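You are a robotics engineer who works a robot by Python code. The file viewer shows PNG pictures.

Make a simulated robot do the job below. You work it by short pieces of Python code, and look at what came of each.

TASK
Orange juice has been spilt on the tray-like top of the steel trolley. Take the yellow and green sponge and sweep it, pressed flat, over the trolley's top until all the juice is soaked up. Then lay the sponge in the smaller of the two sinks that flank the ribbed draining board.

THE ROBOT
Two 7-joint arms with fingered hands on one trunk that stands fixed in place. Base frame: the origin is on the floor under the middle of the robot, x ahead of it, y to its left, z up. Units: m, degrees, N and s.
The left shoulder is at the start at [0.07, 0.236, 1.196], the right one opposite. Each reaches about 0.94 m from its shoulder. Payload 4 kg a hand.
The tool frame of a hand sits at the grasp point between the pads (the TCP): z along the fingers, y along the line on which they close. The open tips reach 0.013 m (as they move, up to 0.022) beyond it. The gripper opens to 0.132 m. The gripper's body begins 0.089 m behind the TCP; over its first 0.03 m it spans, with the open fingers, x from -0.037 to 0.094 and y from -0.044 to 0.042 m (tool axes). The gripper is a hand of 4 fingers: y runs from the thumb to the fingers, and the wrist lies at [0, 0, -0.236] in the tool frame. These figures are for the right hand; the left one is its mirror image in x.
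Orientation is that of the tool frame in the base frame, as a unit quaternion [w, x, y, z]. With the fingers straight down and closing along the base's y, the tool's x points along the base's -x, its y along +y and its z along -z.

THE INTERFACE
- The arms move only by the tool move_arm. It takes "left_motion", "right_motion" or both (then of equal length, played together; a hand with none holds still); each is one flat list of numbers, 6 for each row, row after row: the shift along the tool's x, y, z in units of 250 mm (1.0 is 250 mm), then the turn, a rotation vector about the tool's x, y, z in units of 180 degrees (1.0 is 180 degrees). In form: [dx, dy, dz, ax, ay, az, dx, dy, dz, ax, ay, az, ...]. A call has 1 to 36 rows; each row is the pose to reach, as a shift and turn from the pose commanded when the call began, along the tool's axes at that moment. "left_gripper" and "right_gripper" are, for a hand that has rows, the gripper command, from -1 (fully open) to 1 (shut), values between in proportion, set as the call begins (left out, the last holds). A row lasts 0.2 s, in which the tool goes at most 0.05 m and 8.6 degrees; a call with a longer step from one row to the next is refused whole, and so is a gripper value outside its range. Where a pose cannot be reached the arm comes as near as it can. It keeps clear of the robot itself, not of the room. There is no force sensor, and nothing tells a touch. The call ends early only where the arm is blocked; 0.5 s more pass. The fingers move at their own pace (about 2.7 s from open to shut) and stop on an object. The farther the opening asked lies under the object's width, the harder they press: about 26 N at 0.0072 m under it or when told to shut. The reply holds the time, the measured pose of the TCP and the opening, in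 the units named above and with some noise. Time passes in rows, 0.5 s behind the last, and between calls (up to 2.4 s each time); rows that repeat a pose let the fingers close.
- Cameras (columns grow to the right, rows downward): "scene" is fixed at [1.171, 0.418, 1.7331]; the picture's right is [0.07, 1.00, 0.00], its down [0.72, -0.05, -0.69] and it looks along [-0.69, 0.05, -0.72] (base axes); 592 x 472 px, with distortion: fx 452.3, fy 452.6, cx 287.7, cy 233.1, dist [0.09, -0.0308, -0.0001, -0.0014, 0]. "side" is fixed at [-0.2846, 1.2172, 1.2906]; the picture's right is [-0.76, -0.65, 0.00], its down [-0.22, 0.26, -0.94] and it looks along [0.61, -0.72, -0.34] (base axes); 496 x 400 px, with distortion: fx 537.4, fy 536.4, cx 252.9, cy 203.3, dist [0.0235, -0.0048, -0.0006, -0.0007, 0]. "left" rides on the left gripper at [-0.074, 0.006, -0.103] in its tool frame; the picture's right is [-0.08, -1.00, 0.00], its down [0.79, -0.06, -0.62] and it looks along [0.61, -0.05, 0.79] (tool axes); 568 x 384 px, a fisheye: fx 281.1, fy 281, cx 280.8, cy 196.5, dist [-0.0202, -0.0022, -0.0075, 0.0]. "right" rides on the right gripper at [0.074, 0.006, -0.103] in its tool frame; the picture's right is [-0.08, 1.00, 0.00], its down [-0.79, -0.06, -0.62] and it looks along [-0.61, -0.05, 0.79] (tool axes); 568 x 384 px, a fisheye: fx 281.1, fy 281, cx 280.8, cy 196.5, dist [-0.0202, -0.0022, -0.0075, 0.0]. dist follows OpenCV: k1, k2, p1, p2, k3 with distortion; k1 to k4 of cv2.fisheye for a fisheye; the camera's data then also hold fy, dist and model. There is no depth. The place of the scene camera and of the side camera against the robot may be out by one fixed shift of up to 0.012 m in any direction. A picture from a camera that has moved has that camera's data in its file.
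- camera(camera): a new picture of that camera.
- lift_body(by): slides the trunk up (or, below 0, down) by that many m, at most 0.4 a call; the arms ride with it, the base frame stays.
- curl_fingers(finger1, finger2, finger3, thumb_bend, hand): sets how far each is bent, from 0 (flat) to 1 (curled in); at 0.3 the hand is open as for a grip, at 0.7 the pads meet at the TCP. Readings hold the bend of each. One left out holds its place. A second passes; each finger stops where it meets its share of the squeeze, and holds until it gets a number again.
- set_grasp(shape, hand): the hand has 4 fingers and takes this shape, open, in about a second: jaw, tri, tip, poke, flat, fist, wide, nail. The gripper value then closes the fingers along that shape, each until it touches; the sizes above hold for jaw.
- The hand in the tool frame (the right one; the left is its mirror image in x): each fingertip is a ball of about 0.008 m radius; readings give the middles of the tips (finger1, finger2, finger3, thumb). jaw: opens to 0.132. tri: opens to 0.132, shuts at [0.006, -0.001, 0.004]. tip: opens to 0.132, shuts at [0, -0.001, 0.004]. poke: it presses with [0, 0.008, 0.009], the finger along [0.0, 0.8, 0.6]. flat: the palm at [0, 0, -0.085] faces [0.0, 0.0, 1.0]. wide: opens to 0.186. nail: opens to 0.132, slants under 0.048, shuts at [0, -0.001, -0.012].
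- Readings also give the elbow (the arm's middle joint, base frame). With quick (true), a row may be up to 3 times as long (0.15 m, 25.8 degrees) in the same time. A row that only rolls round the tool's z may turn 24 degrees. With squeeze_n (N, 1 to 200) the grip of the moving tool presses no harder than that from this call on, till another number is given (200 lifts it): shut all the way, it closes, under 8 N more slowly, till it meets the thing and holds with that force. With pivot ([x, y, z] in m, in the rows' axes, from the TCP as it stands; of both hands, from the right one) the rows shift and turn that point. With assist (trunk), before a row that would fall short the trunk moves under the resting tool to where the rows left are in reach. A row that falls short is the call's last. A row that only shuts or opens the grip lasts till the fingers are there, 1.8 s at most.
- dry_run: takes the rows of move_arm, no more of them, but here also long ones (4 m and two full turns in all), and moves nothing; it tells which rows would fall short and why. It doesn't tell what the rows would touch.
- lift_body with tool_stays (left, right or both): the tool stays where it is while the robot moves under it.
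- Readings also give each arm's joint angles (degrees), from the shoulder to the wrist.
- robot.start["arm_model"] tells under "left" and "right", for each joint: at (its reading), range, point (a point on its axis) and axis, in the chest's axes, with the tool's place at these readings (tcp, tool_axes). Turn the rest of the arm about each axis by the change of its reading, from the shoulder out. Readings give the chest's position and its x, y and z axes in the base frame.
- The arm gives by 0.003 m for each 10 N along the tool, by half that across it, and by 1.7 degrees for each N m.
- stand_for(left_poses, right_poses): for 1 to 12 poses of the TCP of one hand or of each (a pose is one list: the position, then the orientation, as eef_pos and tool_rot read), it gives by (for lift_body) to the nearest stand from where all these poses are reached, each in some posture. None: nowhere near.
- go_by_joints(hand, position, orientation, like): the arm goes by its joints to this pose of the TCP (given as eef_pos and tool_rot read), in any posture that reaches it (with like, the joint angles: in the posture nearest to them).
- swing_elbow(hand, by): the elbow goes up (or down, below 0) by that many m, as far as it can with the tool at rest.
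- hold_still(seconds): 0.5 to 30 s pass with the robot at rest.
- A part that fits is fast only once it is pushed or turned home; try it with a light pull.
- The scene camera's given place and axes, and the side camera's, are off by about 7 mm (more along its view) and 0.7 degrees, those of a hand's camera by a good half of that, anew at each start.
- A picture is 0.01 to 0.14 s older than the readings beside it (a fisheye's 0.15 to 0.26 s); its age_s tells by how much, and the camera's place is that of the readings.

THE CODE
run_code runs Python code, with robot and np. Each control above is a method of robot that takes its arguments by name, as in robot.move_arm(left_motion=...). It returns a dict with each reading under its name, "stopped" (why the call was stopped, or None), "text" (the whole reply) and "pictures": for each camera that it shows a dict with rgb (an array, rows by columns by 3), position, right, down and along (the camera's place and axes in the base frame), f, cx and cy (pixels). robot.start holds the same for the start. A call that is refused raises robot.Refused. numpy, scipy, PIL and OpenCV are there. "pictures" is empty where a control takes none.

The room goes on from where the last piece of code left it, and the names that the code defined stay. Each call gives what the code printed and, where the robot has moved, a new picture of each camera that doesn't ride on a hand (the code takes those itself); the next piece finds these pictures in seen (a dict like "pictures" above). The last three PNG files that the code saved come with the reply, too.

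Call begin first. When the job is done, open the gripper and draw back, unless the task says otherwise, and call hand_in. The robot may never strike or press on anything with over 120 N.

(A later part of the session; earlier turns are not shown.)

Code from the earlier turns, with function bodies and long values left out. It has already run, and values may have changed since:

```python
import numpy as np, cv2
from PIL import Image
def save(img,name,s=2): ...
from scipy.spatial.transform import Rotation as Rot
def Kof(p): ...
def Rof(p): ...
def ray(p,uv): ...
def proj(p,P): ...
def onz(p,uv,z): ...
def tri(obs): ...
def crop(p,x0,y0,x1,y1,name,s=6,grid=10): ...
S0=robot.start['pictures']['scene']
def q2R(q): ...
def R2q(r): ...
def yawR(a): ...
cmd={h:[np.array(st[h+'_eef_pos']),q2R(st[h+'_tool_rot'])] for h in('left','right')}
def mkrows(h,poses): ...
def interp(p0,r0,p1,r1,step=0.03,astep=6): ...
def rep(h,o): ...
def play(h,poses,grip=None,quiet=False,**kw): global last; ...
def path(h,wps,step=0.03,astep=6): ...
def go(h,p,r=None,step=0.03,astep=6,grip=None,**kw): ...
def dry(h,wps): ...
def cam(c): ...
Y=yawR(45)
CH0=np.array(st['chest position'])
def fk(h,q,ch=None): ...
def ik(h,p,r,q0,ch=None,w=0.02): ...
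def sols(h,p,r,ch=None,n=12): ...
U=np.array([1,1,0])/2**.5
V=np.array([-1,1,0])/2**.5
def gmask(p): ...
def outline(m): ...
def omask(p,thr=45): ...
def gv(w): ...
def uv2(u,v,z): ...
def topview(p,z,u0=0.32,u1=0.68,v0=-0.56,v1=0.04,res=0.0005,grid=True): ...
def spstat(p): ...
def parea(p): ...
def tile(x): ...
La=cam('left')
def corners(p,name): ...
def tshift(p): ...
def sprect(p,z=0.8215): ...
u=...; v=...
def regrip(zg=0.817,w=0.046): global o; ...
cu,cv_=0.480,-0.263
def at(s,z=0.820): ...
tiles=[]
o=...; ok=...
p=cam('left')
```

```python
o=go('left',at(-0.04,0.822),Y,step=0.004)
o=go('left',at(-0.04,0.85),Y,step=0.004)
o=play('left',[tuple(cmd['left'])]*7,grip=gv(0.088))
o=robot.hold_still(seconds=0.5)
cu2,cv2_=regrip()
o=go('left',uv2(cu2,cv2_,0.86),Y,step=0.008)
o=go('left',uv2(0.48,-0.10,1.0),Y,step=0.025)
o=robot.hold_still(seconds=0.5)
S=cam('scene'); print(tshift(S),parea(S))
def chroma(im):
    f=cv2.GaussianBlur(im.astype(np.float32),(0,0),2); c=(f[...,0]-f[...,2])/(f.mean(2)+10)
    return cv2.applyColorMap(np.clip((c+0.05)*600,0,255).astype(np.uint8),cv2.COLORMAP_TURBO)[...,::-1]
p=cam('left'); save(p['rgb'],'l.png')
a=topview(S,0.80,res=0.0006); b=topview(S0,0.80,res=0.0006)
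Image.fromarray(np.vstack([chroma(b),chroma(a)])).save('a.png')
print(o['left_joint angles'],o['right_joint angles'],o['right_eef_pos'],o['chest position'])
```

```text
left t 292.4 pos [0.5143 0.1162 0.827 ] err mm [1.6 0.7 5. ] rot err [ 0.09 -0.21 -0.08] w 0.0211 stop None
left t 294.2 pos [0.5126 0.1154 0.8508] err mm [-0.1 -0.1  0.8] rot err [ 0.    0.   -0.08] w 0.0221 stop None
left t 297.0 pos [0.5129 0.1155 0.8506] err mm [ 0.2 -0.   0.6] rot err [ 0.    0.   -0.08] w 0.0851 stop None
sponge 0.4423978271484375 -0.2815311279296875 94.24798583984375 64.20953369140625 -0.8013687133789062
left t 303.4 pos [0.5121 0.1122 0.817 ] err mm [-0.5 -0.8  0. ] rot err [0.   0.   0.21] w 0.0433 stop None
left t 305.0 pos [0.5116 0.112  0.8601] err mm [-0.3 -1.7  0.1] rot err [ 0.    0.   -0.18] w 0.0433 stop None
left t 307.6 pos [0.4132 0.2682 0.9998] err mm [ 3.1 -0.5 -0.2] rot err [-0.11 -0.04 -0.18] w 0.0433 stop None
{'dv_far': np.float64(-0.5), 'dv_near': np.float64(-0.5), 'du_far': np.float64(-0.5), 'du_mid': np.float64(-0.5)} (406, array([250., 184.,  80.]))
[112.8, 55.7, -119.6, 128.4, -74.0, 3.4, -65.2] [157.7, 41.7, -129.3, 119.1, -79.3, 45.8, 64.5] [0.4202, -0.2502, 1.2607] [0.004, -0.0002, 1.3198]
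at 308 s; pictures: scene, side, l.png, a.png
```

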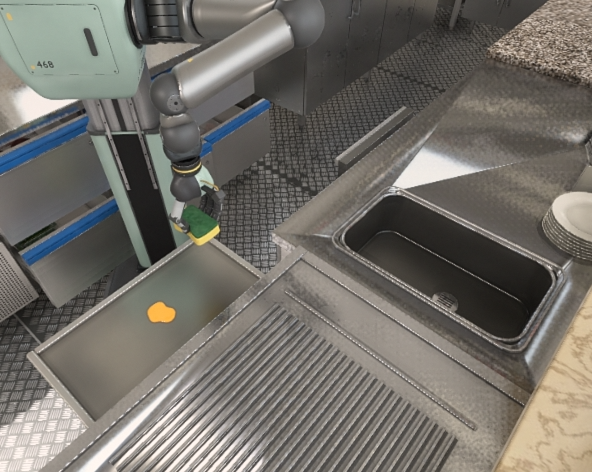

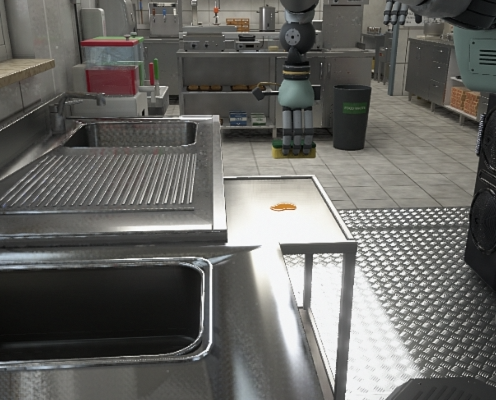

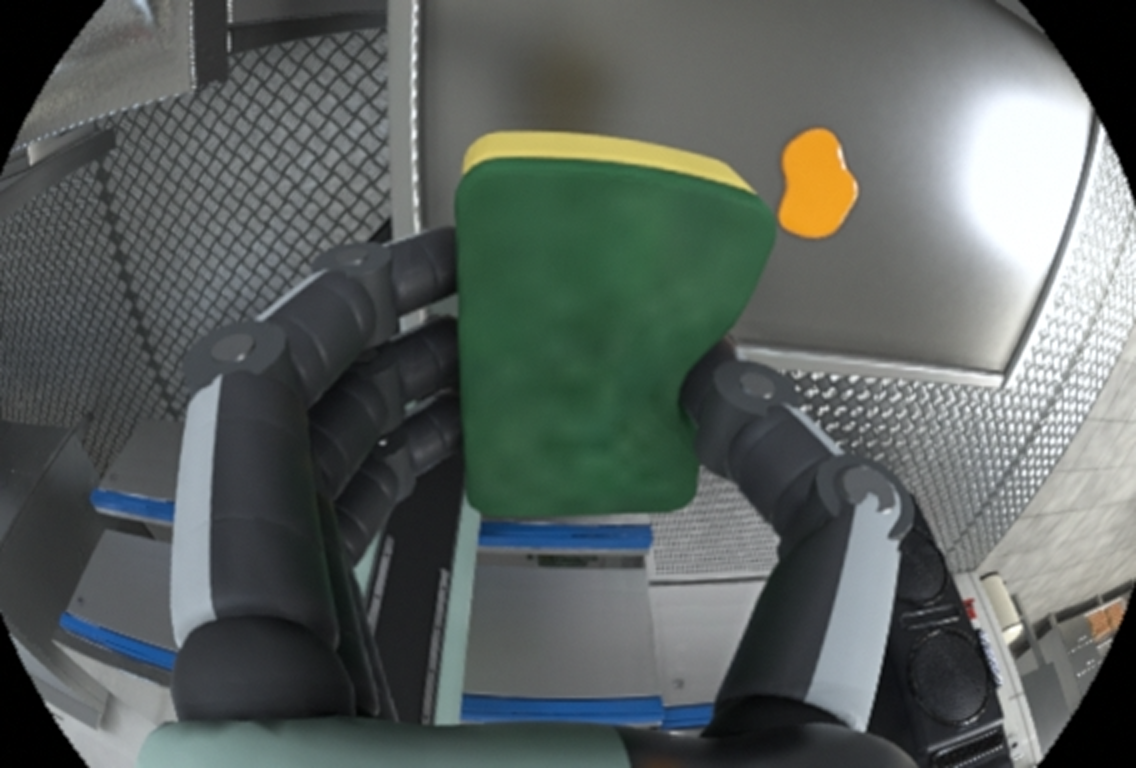

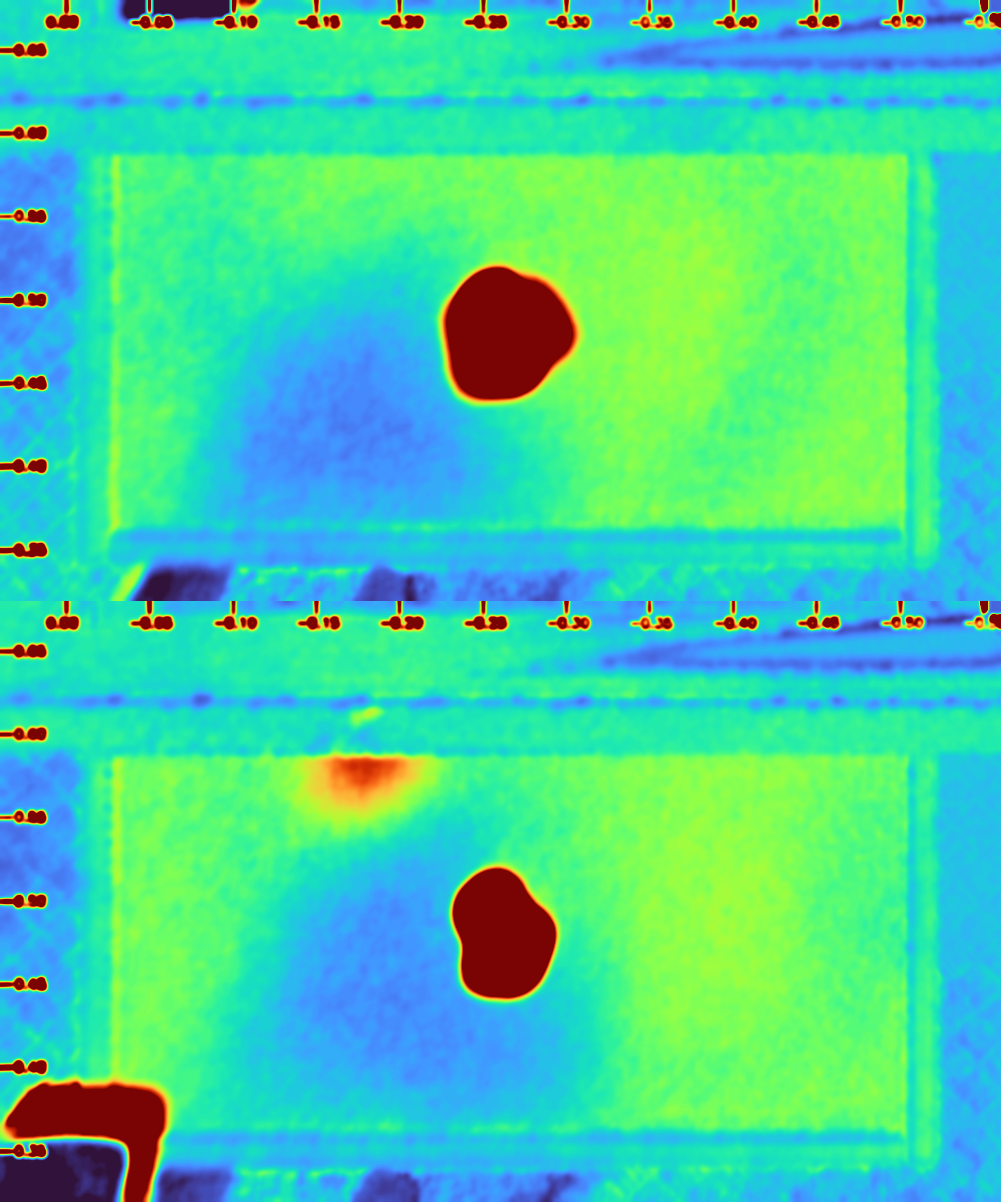

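```python
Rt=Rot.from_rotvec(np.radians(-85)*np.array([0,1,0]))*Y
d=dry('left',[([0.55,0.25,1.03],Rot.from_rotvec(np.radians(-30)*np.array([0,1,0]))*Y),([0.66,0.25,1.15],Rt)])
if 'every row' in d['text']:
    o=play('left',path('left',[([0.55,0.25,1.03],Rot.from_rotvec(np.radians(-30)*np.array([0,1,0]))*Y),([0.66,0.25,1.15],Rt)],step=0.02,astep=5))
    o=robot.hold_still(seconds=0.5)
    S=cam('scene'); c=proj(S,o['left_eef_pos']).astype(int); crop(S,c[0]-50,c[1]-50,c[0]+50,c[1]+50,'a.png',9)
```

```text
every row is in reach
left fingertips at the last pose, as now bent (base frame): [[0.666, 0.285, 1.147], [0.665, 0.269, 1.13], [0.663, 0.253, 1.114], [0.667, 0.224, 1.176]]
left t 312.9 pos [0.6618 0.2489 1.1501] err mm [ 1.8 -1.1  0.1] rot err [-0.04  0.13 -0.11] w 0.0427 stop None
at 313 s; pictures: scene, side, a.png
```

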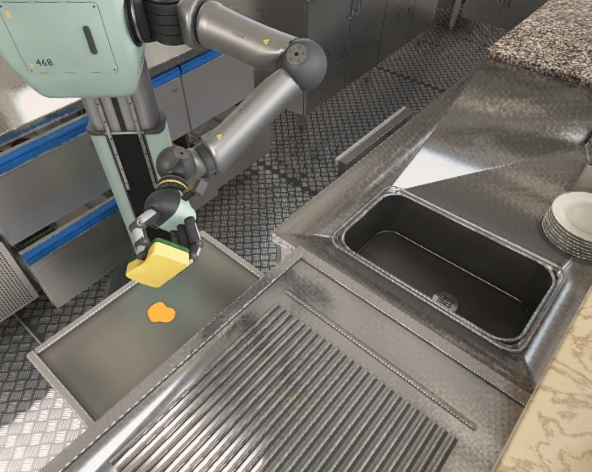

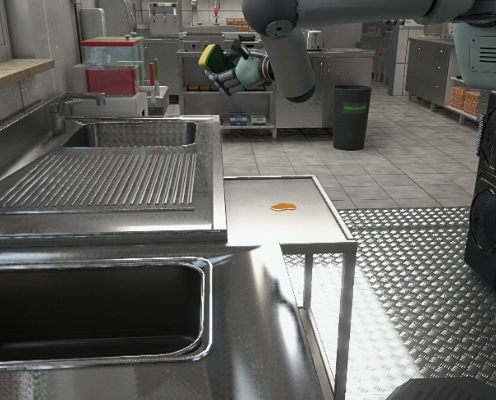

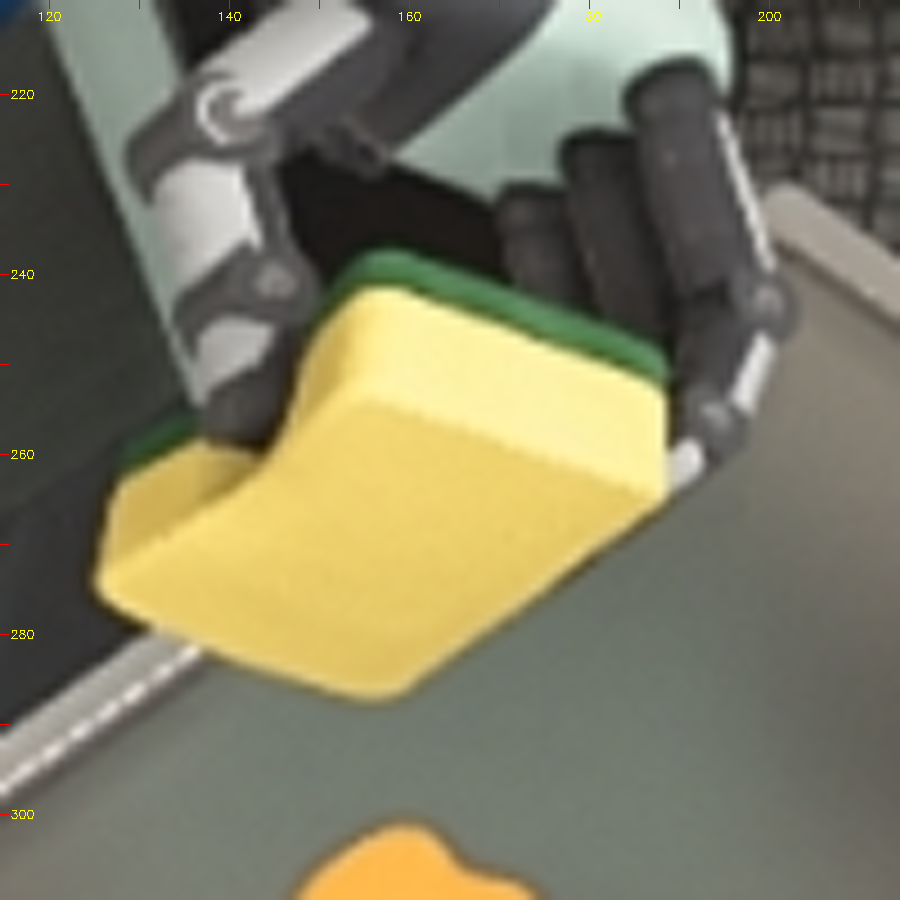

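```python
o=play('left',path('left',[([0.55,0.25,1.03],Rot.from_rotvec(np.radians(-30)*np.array([0,1,0]))*Y),(uv2(0.481,-0.17,0.95),Y),(uv2(0.481,-0.17,0.83),Y)],step=0.02,astep=5))
tiles=[]
o=go('left',uv2(0.481,-0.17,0.8145),Y,step=0.003)
o=go('left',uv2(0.481,-0.35,0.8145),Y,step=0.002)
S=cam('scene'); print(parea(S),tshift(S)); tiles.append(tile(S))
o=go('left',uv2(0.481,-0.35,0.825),Y,step=0.004)
cu,cv_=0.481,-0.258
o=go('left',at(0,0.825),Y,step=0.015)
o=go('left',at(0,0.805),Y,step=0.003)
for s in (-0.05,0.05,-0.05,0.05,-0.05,0.0):
    o=go('left',at(s,0.805),Y,step=0.015)
    t=tshift(cam('scene'))
    if max(abs(x) for x in t.values())>5: print(t); break
p=cam('left'); save(p['rgb'],'l.png')
o=go('left',cmd['left'][0]+[0,0,0.025],Y,step=0.004)
o=go('left',uv2(0.481,-0.15,0.83),Y,step=0.02)
S=cam('scene'); print(parea(S),tshift(S)); tiles.append(tile(S))
Image.fromarray(np.hstack(tiles)).save('b.png')
```

```text
left t 318.6 pos [0.4593 0.2198 0.8314] err mm [-1.  -0.1  1.4] rot err [0.27 0.24 0.03] w 0.0427 stop None
left t 320.1 pos [0.4597 0.2207 0.8153] err mm [-0.6  0.8  0.8] rot err [0.21 0.09 0.03] w 0.043 stop None
left t 339.1 pos [0.587  0.0913 0.8153] err mm [-0.6 -1.3  0.8] rot err [0.21 0.09 0.03] w 0.0437 stop None
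(384, array([244., 168.,  64.])) {'dv_far': np.float64(-0.5), 'dv_near': np.float64(-0.5), 'du_far': np.float64(-0.5), 'du_mid': np.float64(-1.5)}
left t 340.6 pos [0.5874 0.0936 0.8251] err mm [-0.2  1.   0.1] rot err [0.21 0.09 0.03] w 0.0437 stop None
left t 342.6 pos [0.5222 0.1595 0.8252] err mm [-0.4  1.8  0.2] rot err [0.21 0.09 0.03] w 0.0437 stop None
left t 344.3 pos [0.5231 0.1576 0.8096] err mm [ 0.5 -0.1  4.6] rot err [ 0.15 -0.06 -0.08] w 0.0441 stop None
left t 345.5 pos [0.5088 0.1106 0.8087] err mm [2.1 0.3 3.7] rot err [ 0.19 -0.17  0.18] w 0.0435 stop None
left t 347.3 pos [0.5383 0.202  0.8092] err mm [-0.1 -3.1  4.2] rot err [-0.26  0.02 -0.08] w 0.0434 stop None
left t 349.1 pos [0.5091 0.1102 0.8073] err mm [ 2.4 -0.1  2.3] rot err [ 0.3  -0.12  0.18] w 0.0434 stop None
left t 351.0 pos [0.5389 0.2027 0.8088] err mm [ 0.5 -2.4  3.8] rot err [-0.15  0.06 -0.08] w 0.0434 stop None
left t 352.9 pos [0.5091 0.1122 0.8093] err mm [2.4 1.9 4.3] rot err [ 0.15 -0.06 -0.08] w 0.0434 stop None
left t 354.0 pos [0.5236 0.1563 0.8085] err mm [ 1.  -1.4  3.5] rot err [-0.21 -0.09  0.03] w 0.0434 stop None
left t 355.7 pos [0.5228 0.159  0.8288] err mm [ 0.2  1.3 -1.2] rot err [0.21 0.09 0.03] w 0.0438 stop None
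left t 357.5 pos [0.4467 0.2368 0.8311] err mm [0.5 2.7 1.1] rot err [0.11 0.04 0.03] w 0.0438 stop None
(407, array([249., 181.,  76.])) {'dv_far': np.float64(-0.5), 'dv_near': np.float64(-0.5), 'du_far': np.float64(-0.5), 'du_mid': np.float64(-0.5)}
at 357 s; pictures: scene, side, l.png, b.png
```

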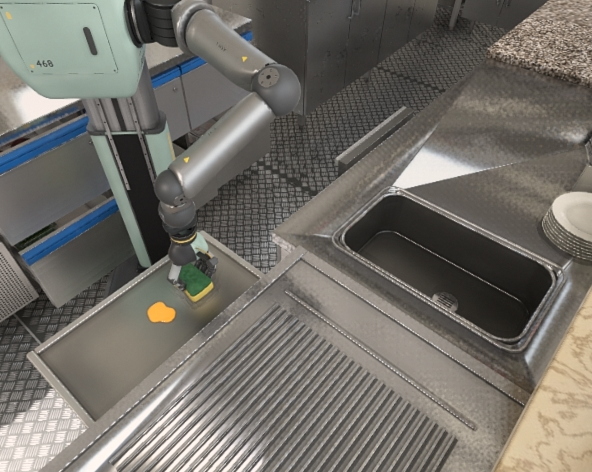

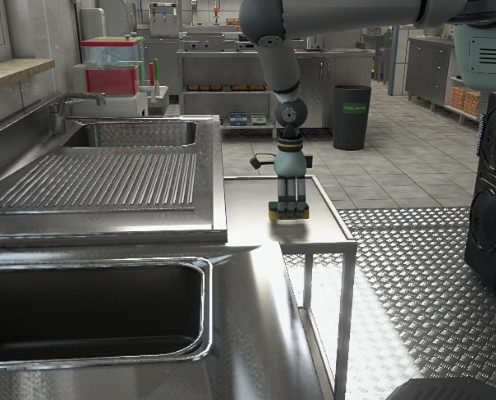

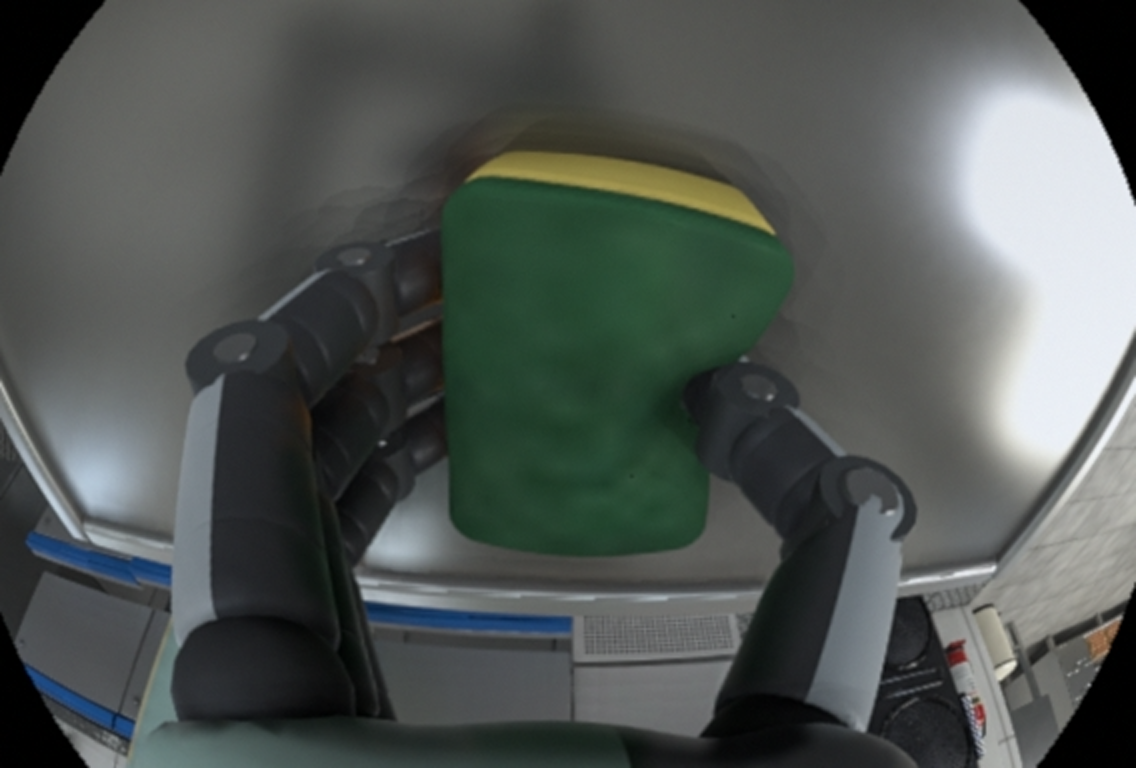

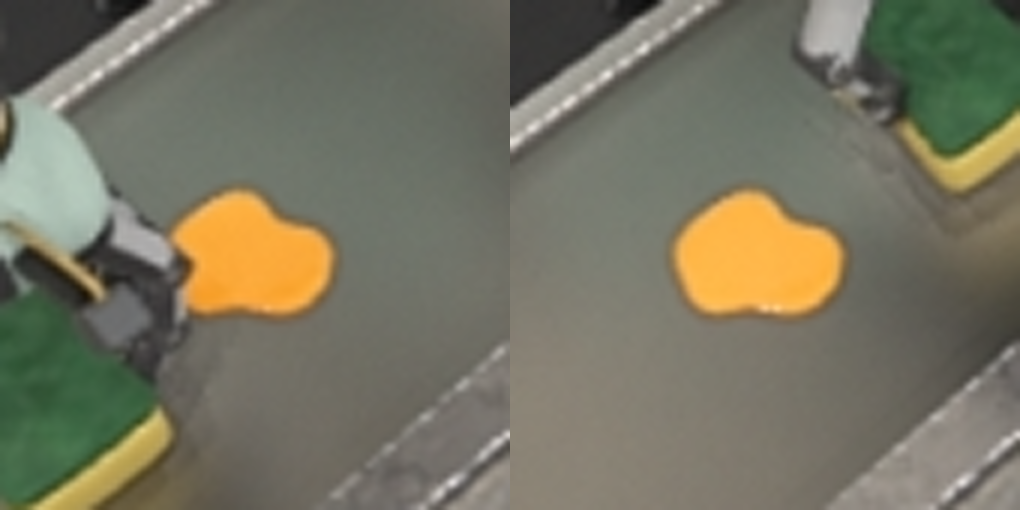

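```python
zz=0.812
o=go('left',uv2(0.43,-0.10,0.83),Y,step=0.02)
o=go('left',uv2(0.43,-0.10,zz),Y,step=0.004)
ok=True
for (u_,v_,stp) in ((0.43,-0.14,0.01),(0.43,-0.27,0.015),(0.43,-0.43,0.015),(0.48,-0.43,0.015),(0.48,-0.39,0.015),(0.48,-0.10,0.02),(0.53,-0.10,0.015),(0.53,-0.43,0.02),(0.48,-0.43,0.015),(0.48,-0.10,0.045),(0.48,-0.42,0.045),(0.48,-0.12,0.02)):
    o=go('left',uv2(u_,v_,zz),Y,step=stp)
    t=tshift(cam('scene'))
    if min(abs(t['dv_far']),abs(t['dv_near']))>4 or o['stopped']: print(t); ok=False; break
S=cam('scene'); print(parea(S),tshift(S))
p=cam('left'); save(p['rgb'],'l.png'); print(spstat(p),o['left_fingertips'])
```

```text
left t 359.4 pos [0.3749 0.2322 0.8315] err mm [ 0.1 -1.1  1.5] rot err [0.21 0.09 0.03] w 0.0438 stop None
left t 360.7 pos [0.3759 0.2322 0.8123] err mm [ 1.1 -1.1  0.3] rot err [0.11 0.04 0.03] w 0.0438 stop None
left t 361.9 pos [0.4043 0.2037 0.8127] err mm [ 1.2 -1.4  0.7] rot err [0.21 0.09 0.03] w 0.0442 stop None
left t 364.1 pos [0.494  0.1129 0.8138] err mm [-1.  -0.2  1.8] rot err [0.27 0.24 0.03] w 0.0442 stop None
left t 366.7 pos [ 0.6102 -0.0016  0.8133] err mm [ 2.1 -1.6  1.3] rot err [0.27 0.24 0.03] w 0.0442 stop None
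left t 367.9 pos [0.6463 0.0327 0.8125] err mm [ 2.8 -2.7  0.5] rot err [0.06 0.15 0.03] w 0.0442 stop None
left t 369.1 pos [0.6173 0.0619 0.8126] err mm [ 2.1 -1.7  0.6] rot err [ 0.04 -0.11  0.03] w 0.0442 stop None
left t 372.6 pos [0.4094 0.2688 0.8128] err mm [-0.7  0.1  0.8] rot err [ 0.04 -0.11  0.03] w 0.0442 stop None
left t 373.8 pos [0.4444 0.3033 0.8119] err mm [-1.1 -0.8 -0.1] rot err [-0.03  0.36 -0.08] w 0.0441 stop None
left t 379.1 pos [0.6777 0.0697 0.8127] err mm [-1.1 -1.   0.7] rot err [-0.04  0.11 -0.33] w 0.0439 stop None
left t 380.4 pos [0.6443 0.0329 0.8131] err mm [ 0.8 -2.5  1.1] rot err [0.11 0.04 0.03] w 0.0439 stop None
left t 383.1 pos [0.4096 0.2691 0.8119] err mm [-0.5  0.4 -0.1] rot err [-0.17 -0.19  0.03] w 0.0438 stop None
left t 385.2 pos [0.6399 0.0414 0.8125] err mm [ 3.5 -1.   0.5] rot err [ 0.15 -0.06 -0.08] w 0.0439 stop None
left t 388.6 pos [0.4276 0.2534 0.811 ] err mm [ 3.3 -1.2 -1. ] rot err [-0.23 -0.34 -0.08] w 0.044 stop None
(406, array([249., 182.,  78.])) {'dv_far': np.float64(-0.5), 'dv_near': np.float64(-0.5), 'du_far': np.float64(-0.5), 'du_mid': np.float64(-0.5)}
{'area': 23483, 'cx': np.float64(295.65), 'cy': np.float64(168.66), 'top': np.float64(86.54), 'bot': np.float64(264.84), 'yel': 1964} [[-0.0235, 0.0257, 0.006], [-0.0001, 0.0258, 0.0065], [0.0231, 0.0256, 0.0048], [-0.0001, -0.0372, 0.0041]]
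at 389 s; pictures: scene, side, l.png
```

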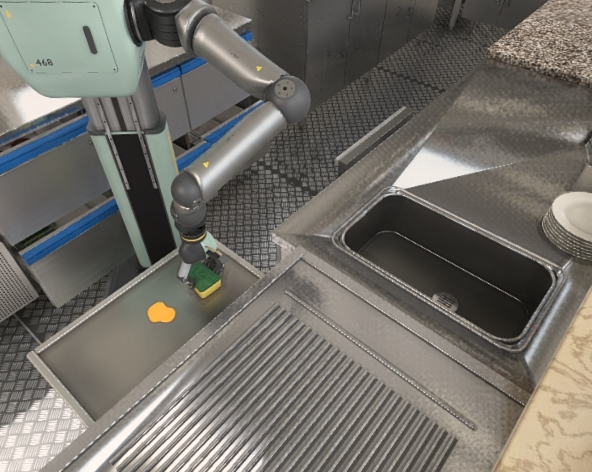

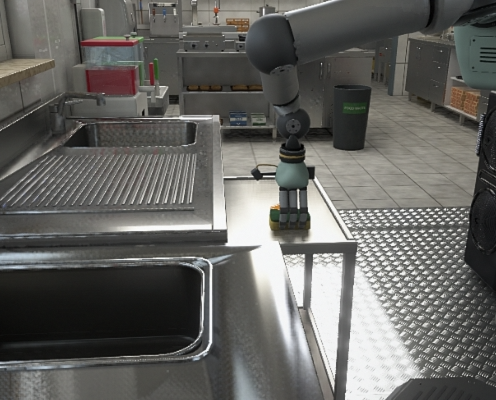

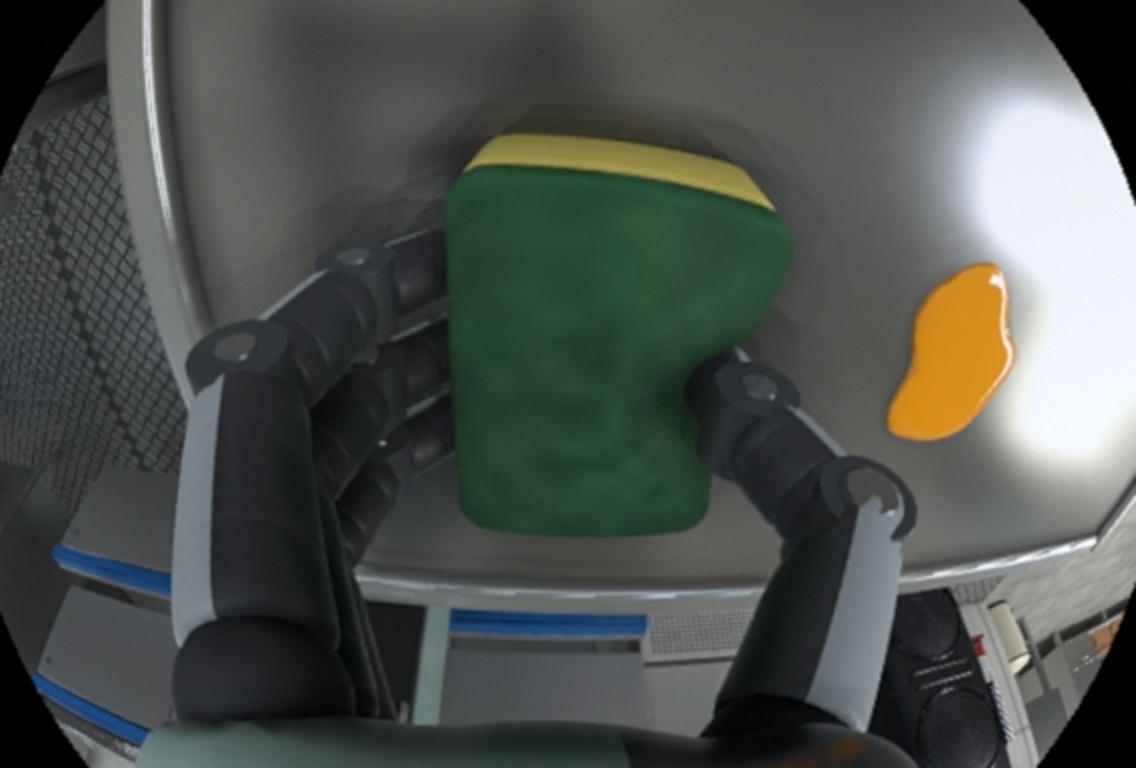

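```python
o=go('left',uv2(0.48,-0.12,0.826),Y,step=0.004)
o=go('left',at(0,0.826),Y,step=0.02)
o=go('left',at(0,0.809),Y,step=0.004)
o=robot.hold_still(seconds=30)
for k in range(8):
    o=play('left',path('left',[(at(s,0.809),Y) for s in (-0.04,0.04)*4+(0,)],step=0.021),quiet=True)
    t=tshift(cam('scene'))
    if min(abs(t['dv_far']),abs(t['dv_near']))>4 or o['stopped']: print(t); break
rep('left',o)
o=go('left',at(0,0.83),Y,step=0.004)
o=go('left',uv2(0.49,-0.15,0.83),Y,step=0.02)
o=robot.hold_still(seconds=0.5)
S=cam('scene'); print(parea(S),tshift(S))
Lb=cam('left'); save(Lb['rgb'],'l.png')
kw=dict(u0=0.42,u1=0.54,v0=-0.32,v1=-0.20,res=0.0002)
Image.fromarray(np.hstack([topview(La,0.791,**kw),topview(Lb,0.791,**kw)])).save('a.png')
```

```text
left t 389.7 pos [0.4263 0.2557 0.8249] err mm [ 2.   1.1 -1.1] rot err [0.   0.   0.03] w 0.0438 stop None
left t 391.7 pos [0.5217 0.1595 0.8274] err mm [-0.9  1.8  1.4] rot err [0.06 0.15 0.03] w 0.044 stop None
left t 393.0 pos [0.5232 0.1583 0.8117] err mm [0.6 0.6 2.7] rot err [-0.06 -0.15  0.03] w 0.044 stop None
left t 477.6 pos [0.5239 0.158  0.8115] err mm [1.3 0.3 2.5] rot err [ 0.13 -0.32 -0.08] w 0.0442 stop None
left t 479.2 pos [0.5232 0.158  0.8303] err mm [0.6 0.3 0.3] rot err [0.   0.   0.03] w 0.0442 stop None
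left t 480.8 pos [0.4528 0.2413 0.8312] err mm [0.3 0.9 1.2] rot err [ 0.09 -0.21  0.03] w 0.0442 stop None
(406, array([249., 180.,  76.])) {'dv_far': np.float64(-0.5), 'dv_near': np.float64(-0.5), 'du_far': np.float64(-0.5), 'du_mid': np.float64(-0.5)}
at 481 s; pictures: scene, side, l.png, a.png
```

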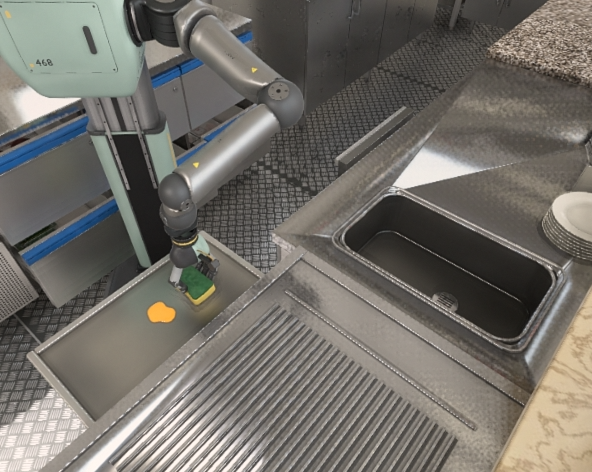

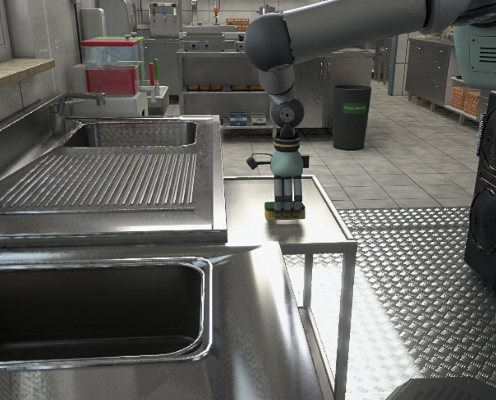

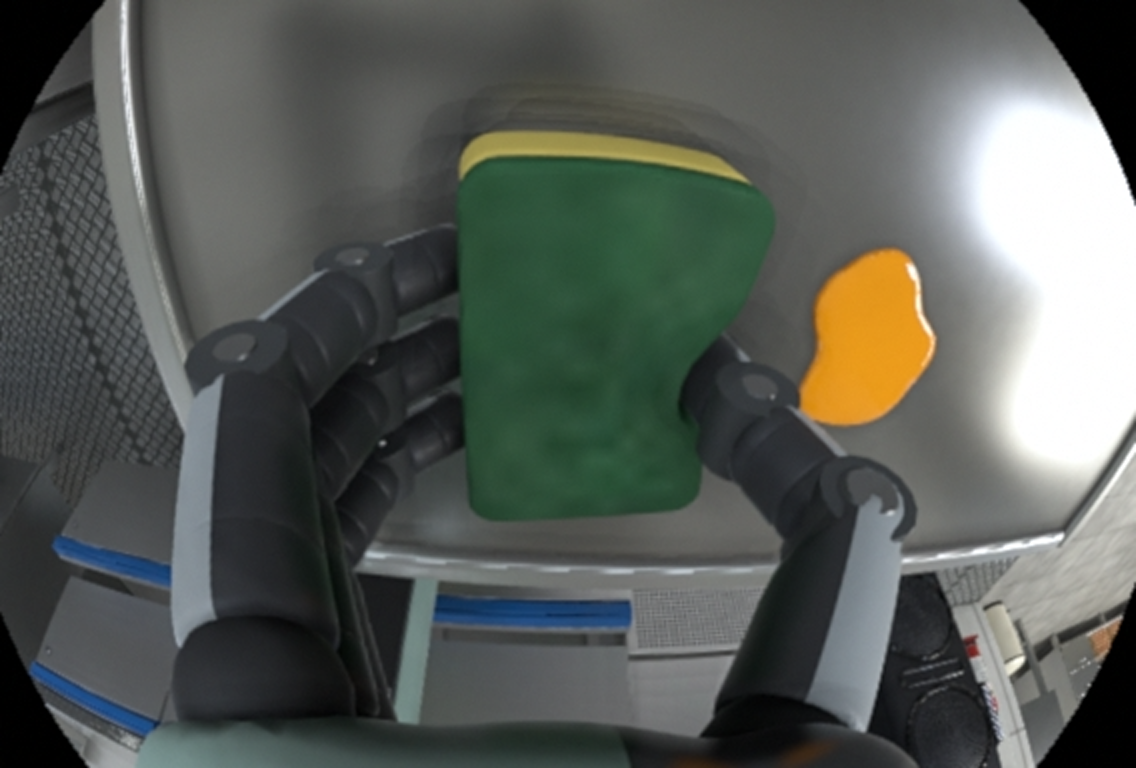

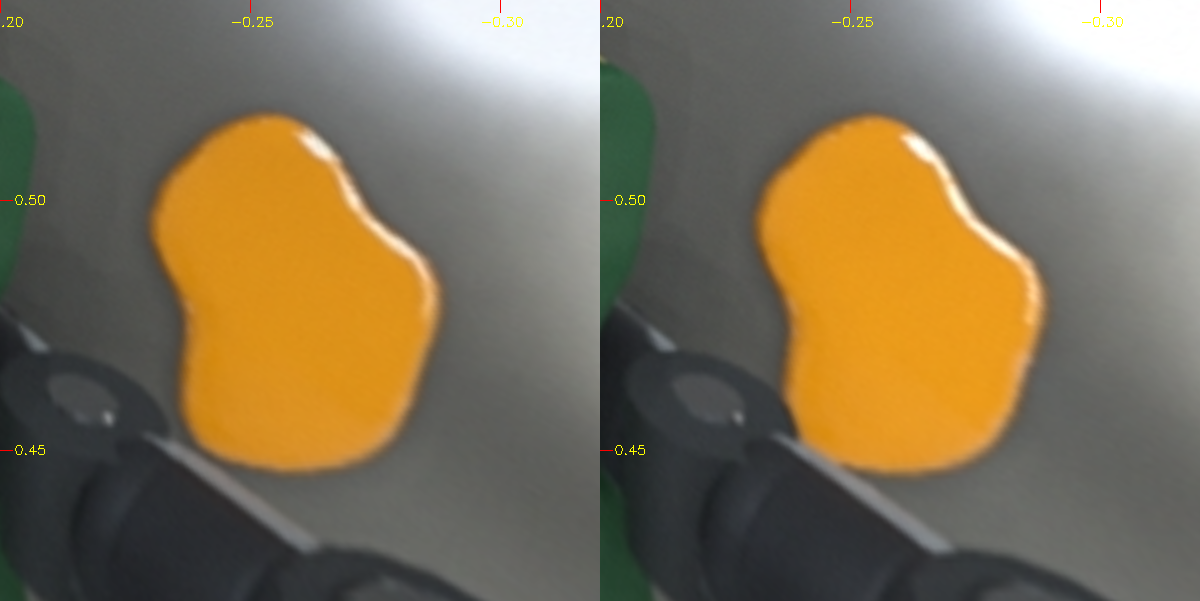

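```python
o=go('left',uv2(0.49,-0.15,0.98),Y,step=0.02)
print(o['left_joint angles'],o['chest position'])
Y2=yawR(60)
dry('left',[(uv2(0.65,0.10,0.98),yawR(52)),(uv2(0.82,0.306,0.98),Y2),(uv2(0.82,0.306,0.90),Y2)])
q=o['left_joint angles']
for dz,z in ((0.12,0.98),(0.12,0.9),(-0.03,0.75),(-0.03,0.72),(-0.03,0.83),(0.03,0.72)):
    qq,e,ea,mg=ik('left',uv2(0.82,0.306,z),Y2,[90,70,-126,35,-60,30,-145],CH0+[0,0,dz]); print(dz,z,qq.round(),round(e,4),round(mg))
```

```text
left t 483.4 pos [0.4524 0.2399 0.9801] err mm [-0.1 -0.5  0.1] rot err [ 0.04 -0.11  0.18] w 0.0442 stop None
[105.2, 48.5, -115.3, 119.3, -73.1, 1.9, -66.1] [0.0043, 0.0011, 1.3229]
left hand would fall short: row 2 (row 2: joint 3, 5 at its end (1 is at the shoulder); short by 0.223 m and 6.0 degrees; another posture of the arm reaches the last pose; with assist the robot looks for a place from which the rows are in reach)
left fingertips at the last pose, as now bent (base frame): [[0.353, 0.829, 0.894], [0.341, 0.809, 0.894], [0.33, 0.789, 0.895], [0.396, 0.778, 0.896]]
0.12 0.98 [ 105.   72. -133.   33.  -77.   27. -157.] 0.0 7
0.12 0.9 [  85.   69. -126.   31.  -65.   33. -151.] 0.0 19
-0.03 0.75 [  85.   69. -126.   31.  -65.   33. -151.] 0.0 19
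-0.03 0.72 [  78.   67. -126.   28.  -59.   37. -147.] 0.0 21
-0.03 0.83 [ 105.   72. -133.   33.  -77.   27. -157.] 0.0 7
0.03 0.72 [  65.   61. -130.   21.  -42.   47. -133.] 0.0 17
at 483 s; pictures: scene, side
```

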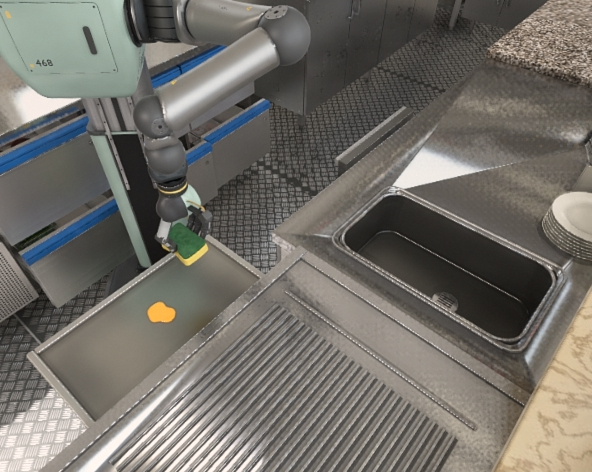

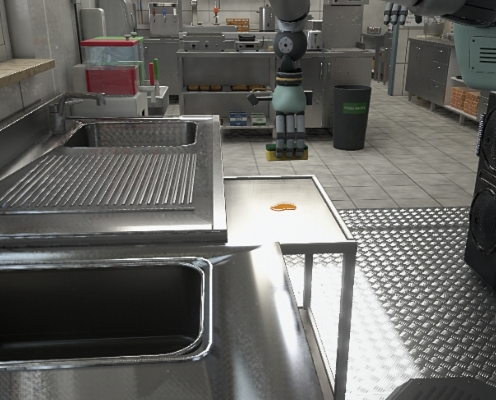

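```python
def drq(wps):
    o=robot.dry_run(left_motion=mkrows('left',[(np.array(w[0]),w[1]) for w in wps])); print(o['text'].split('\n')[0])
for z in (0.94,0.90,0.86):
  for yw in (45,60):
    print(z,yw)
    drq([([0.58,0.36,z],yawR(45)),([0.58,0.55,z],yawR((45+yw)/2)),([0.48,0.70,z],yawR(yw)),(uv2(0.82,0.306,z),yawR(yw))])
```

```text
0.94 45
every row is in reach
0.94 60
every row is in reach
0.9 45
every row is in reach
0.9 60
every row is in reach
0.86 45
every row is in reach
0.86 60
every row is in reach
at 483 s; pictures: scene, side
```

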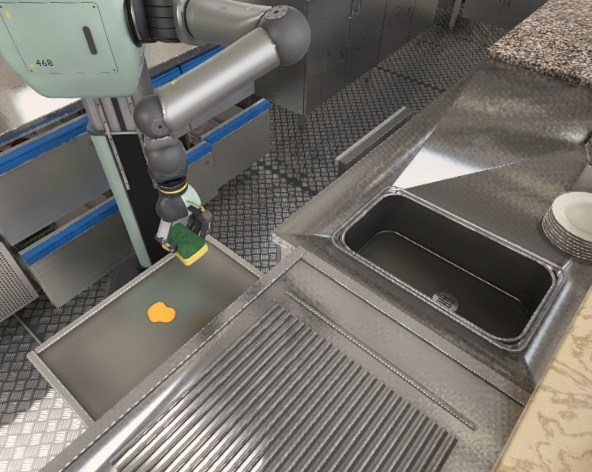

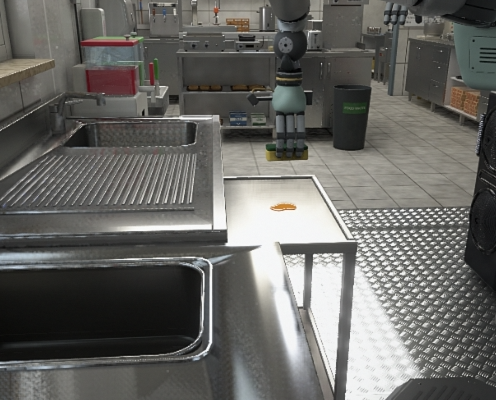

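```python
Y2=yawR(55); z=0.94
wps=[([0.58,0.36,z],yawR(45)),([0.58,0.55,z],yawR(50)),([0.48,0.70,z],Y2),(uv2(0.82,0.306,z),Y2)]
for w in wps[:3]:
    o=play('left',path('left',[w],step=0.02)); print(o['left_joint angles'])
    if o['stopped']: break
o=robot.hold_still(seconds=0.5); Lc=cam('left')
o=play('left',path('left',[wps[3]],step=0.02)); print(o['left_joint angles'],o['chest position'])
o=robot.hold_still(seconds=0.5); Ld=cam('left')
save(Lc['rgb'],'l0.png'); save(Ld['rgb'],'l.png')
```

```text
left t 485.7 pos [0.581  0.3607 0.9407] err mm [1.  0.7 0.7] rot err [-0.11 -0.04  0.03] w 0.0442 stop None
[100.9, 45.4, -121.6, 82.2, -67.3, 10.6, -98.2]
left t 488.7 pos [0.5788 0.5496 0.9406] err mm [-1.2 -0.4  0.6] rot err [-0.05  0.1  -0.31] w 0.0442 stop None
[98.4, 51.5, -125.8, 56.7, -67.6, 20.1, -122.7]
left t 491.3 pos [0.4782 0.701  0.941 ] err mm [-1.8  1.   1. ] rot err [-0.05  0.1   0.18] w 0.0442 stop None
[99.0, 63.6, -129.3, 46.0, -69.2, 24.2, -139.3]
left t 494.0 pos [0.364  0.797  0.9393] err mm [ 0.5  0.8 -0.7] rot err [-0.05  0.1   0.18] w 0.0442 stop None
[98.7, 72.3, -134.8, 36.7, -68.4, 30.1, -155.7] [0.0019, 0.0037, 1.3211]
at 494 s; pictures: scene, side, l0.png, l.png
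```

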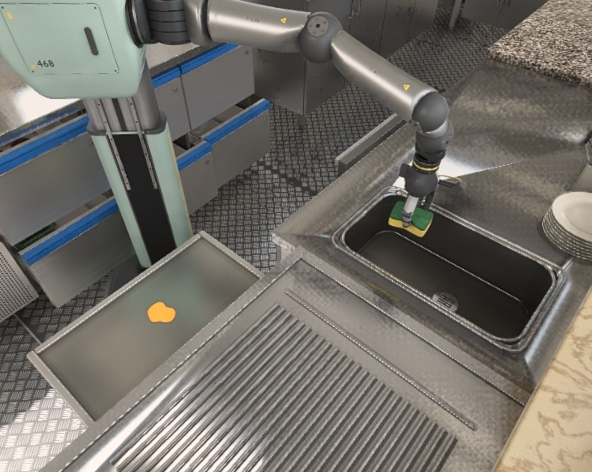

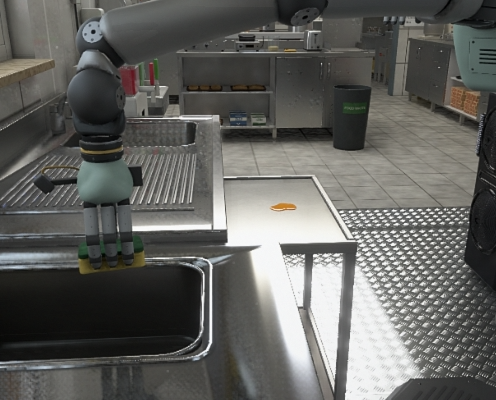

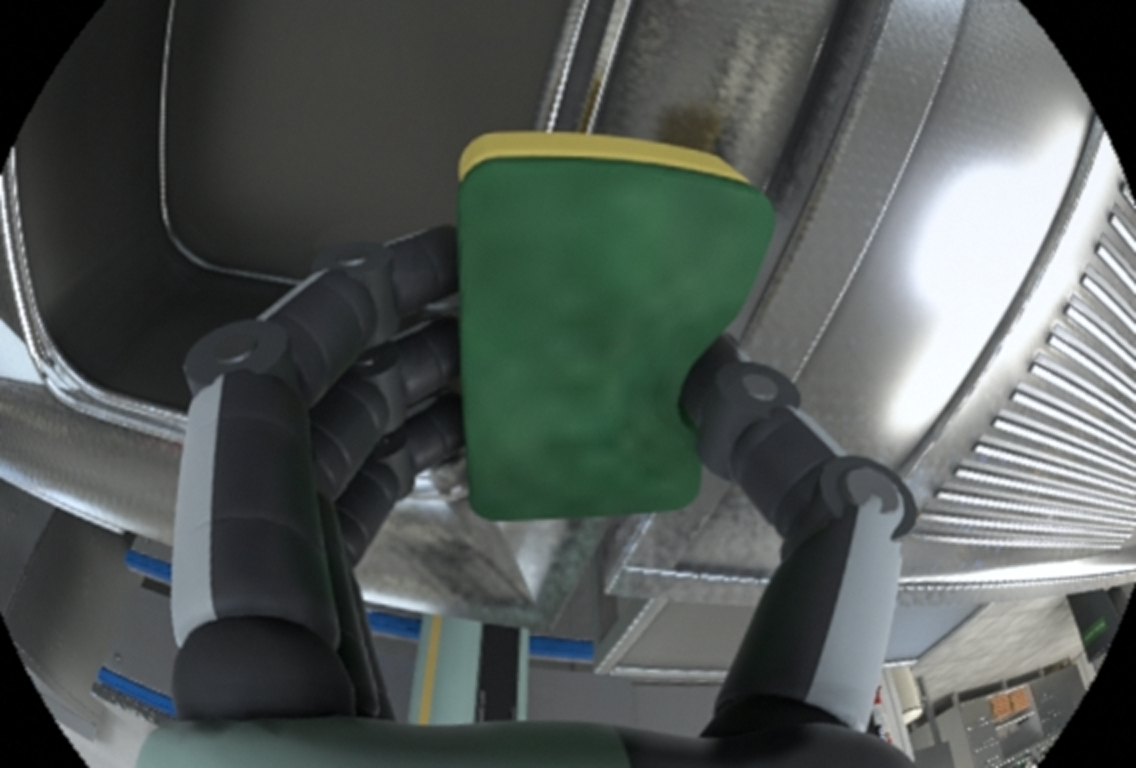

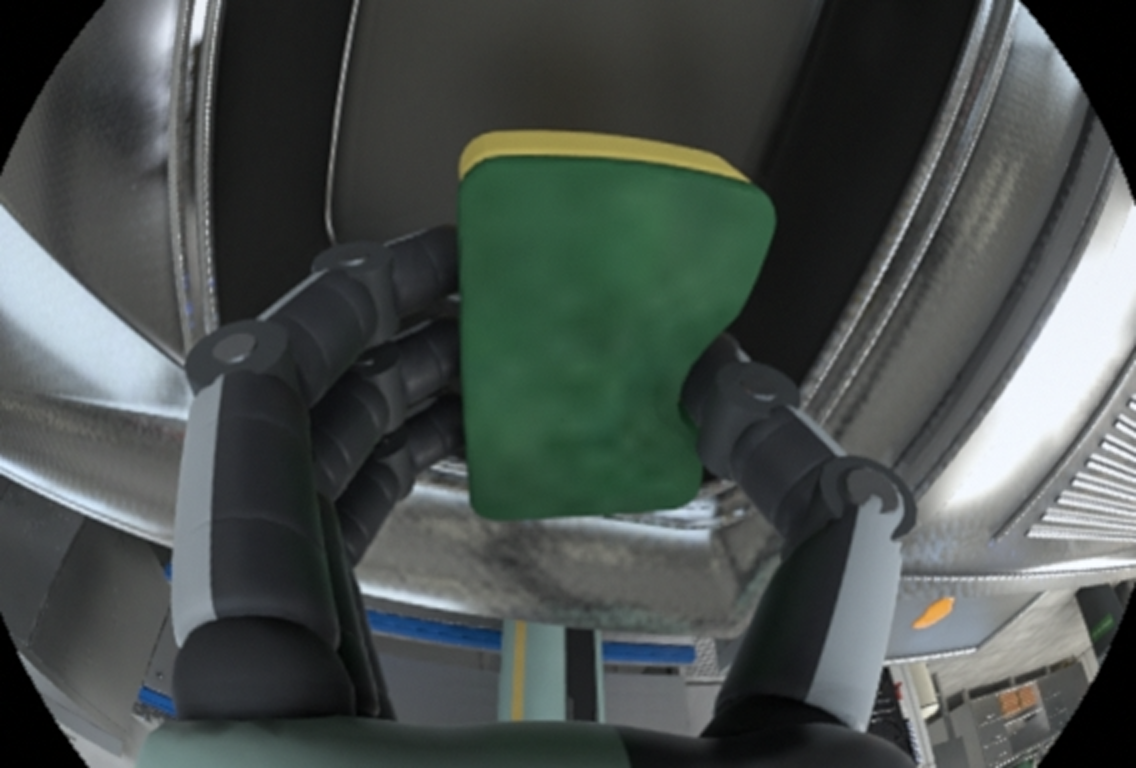

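```python
def line_vz(obs):
    A=[];b=[]
    for p,pts in obs:
        for uv in pts:
            d=ray(p,uv); n=np.array([d[2],-(d@V)]); n/=np.linalg.norm(n)
            A.append(n); b.append(n@[p['position']@V,p['position'][2]])
    x,res,_,_=np.linalg.lstsq(np.array(A),np.array(b),rcond=None); return x,(np.array(A)@x-b).round(4)
print('floor edge +v',line_vz([(Lc,[(85.5,3),(81,60),(82,100)]),(Ld,[(177.5,3),(169,55),(164,100)])]))
print('rim -v',line_vz([(Lc,[(289,3),(273,60)]),(Ld,[(489,3),(455,95),(410,180)])]))
P=onz(Ld,[(108,3),(104,80),(108,160),(489,3),(455,95),(410,180)],0.85); print(P@U,P@V)
P=onz(Ld,[(410,10),(380,85)],0.70); print(P@U,P@V)
P=onz(Lc,[(140,140),(110,134)],0.70); print(P@U,P@V)
```

```text
floor edge +v (array([0.4536, 0.6893]), array([ 0.0008,  0.0001, -0.0009,  0.    , -0.0002,  0.0002]))
rim -v (array([0.1709, 0.8398]), array([ 0.    , -0.    ,  0.0001, -0.0004,  0.0003]))
[0.8865 0.8228 0.7461 0.971  0.8805 0.7931] [0.4534 0.451  0.4507 0.1787 0.1781 0.179 ]
[0.9507 0.8394] [0.1781 0.1803]
[0.6936 0.6949] [0.3361 0.3908]
at 494 s; pictures: none, as the robot has not moved
```

```python
o=go('left',uv2(0.82,0.314,0.91),Y2,step=0.01)
o=robot.lift_body(by=-0.16)
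for h in cmd: cmd[h][0]=cmd[h][0]+[0,0,-0.16]
rep('left',o); print(o['left_joint angles'],o['chest position'],o['right_eef_pos'],o['left_elbow'])
o=robot.hold_still(seconds=0.5)
Le=cam('left'); save(Le['rgb'],'l.png'); s0=spstat(Le); print(s0)
drq([(uv2(0.82,0.314,0.71),Y2)])
```

```text
left t 495.8 pos [0.3589 0.8022 0.911 ] err mm [1.1 0.3 1. ] rot err [0.05 0.15 0.18] w 0.0442 stop None
left t 498.3 pos [0.3592 0.8027 0.7522] err mm [1.4 0.8 2.2] rot err [-0.05  0.1   0.18] w 0.0442 stop None
[88.7, 70.4, -131.6, 32.5, -63.1, 34.6, -154.0] [0.0031, 0.0026, 1.1651] [0.4189, -0.2492, 1.102] [0.2088, 0.5557, 1.1407]
{'area': 21404, 'cx': np.float64(297.27), 'cy': np.float64(159.04), 'top': np.float64(80.64), 'bot': np.float64(250.02), 'yel': 1317}
every row is in reach
at 499 s; pictures: scene, side, l.png
```

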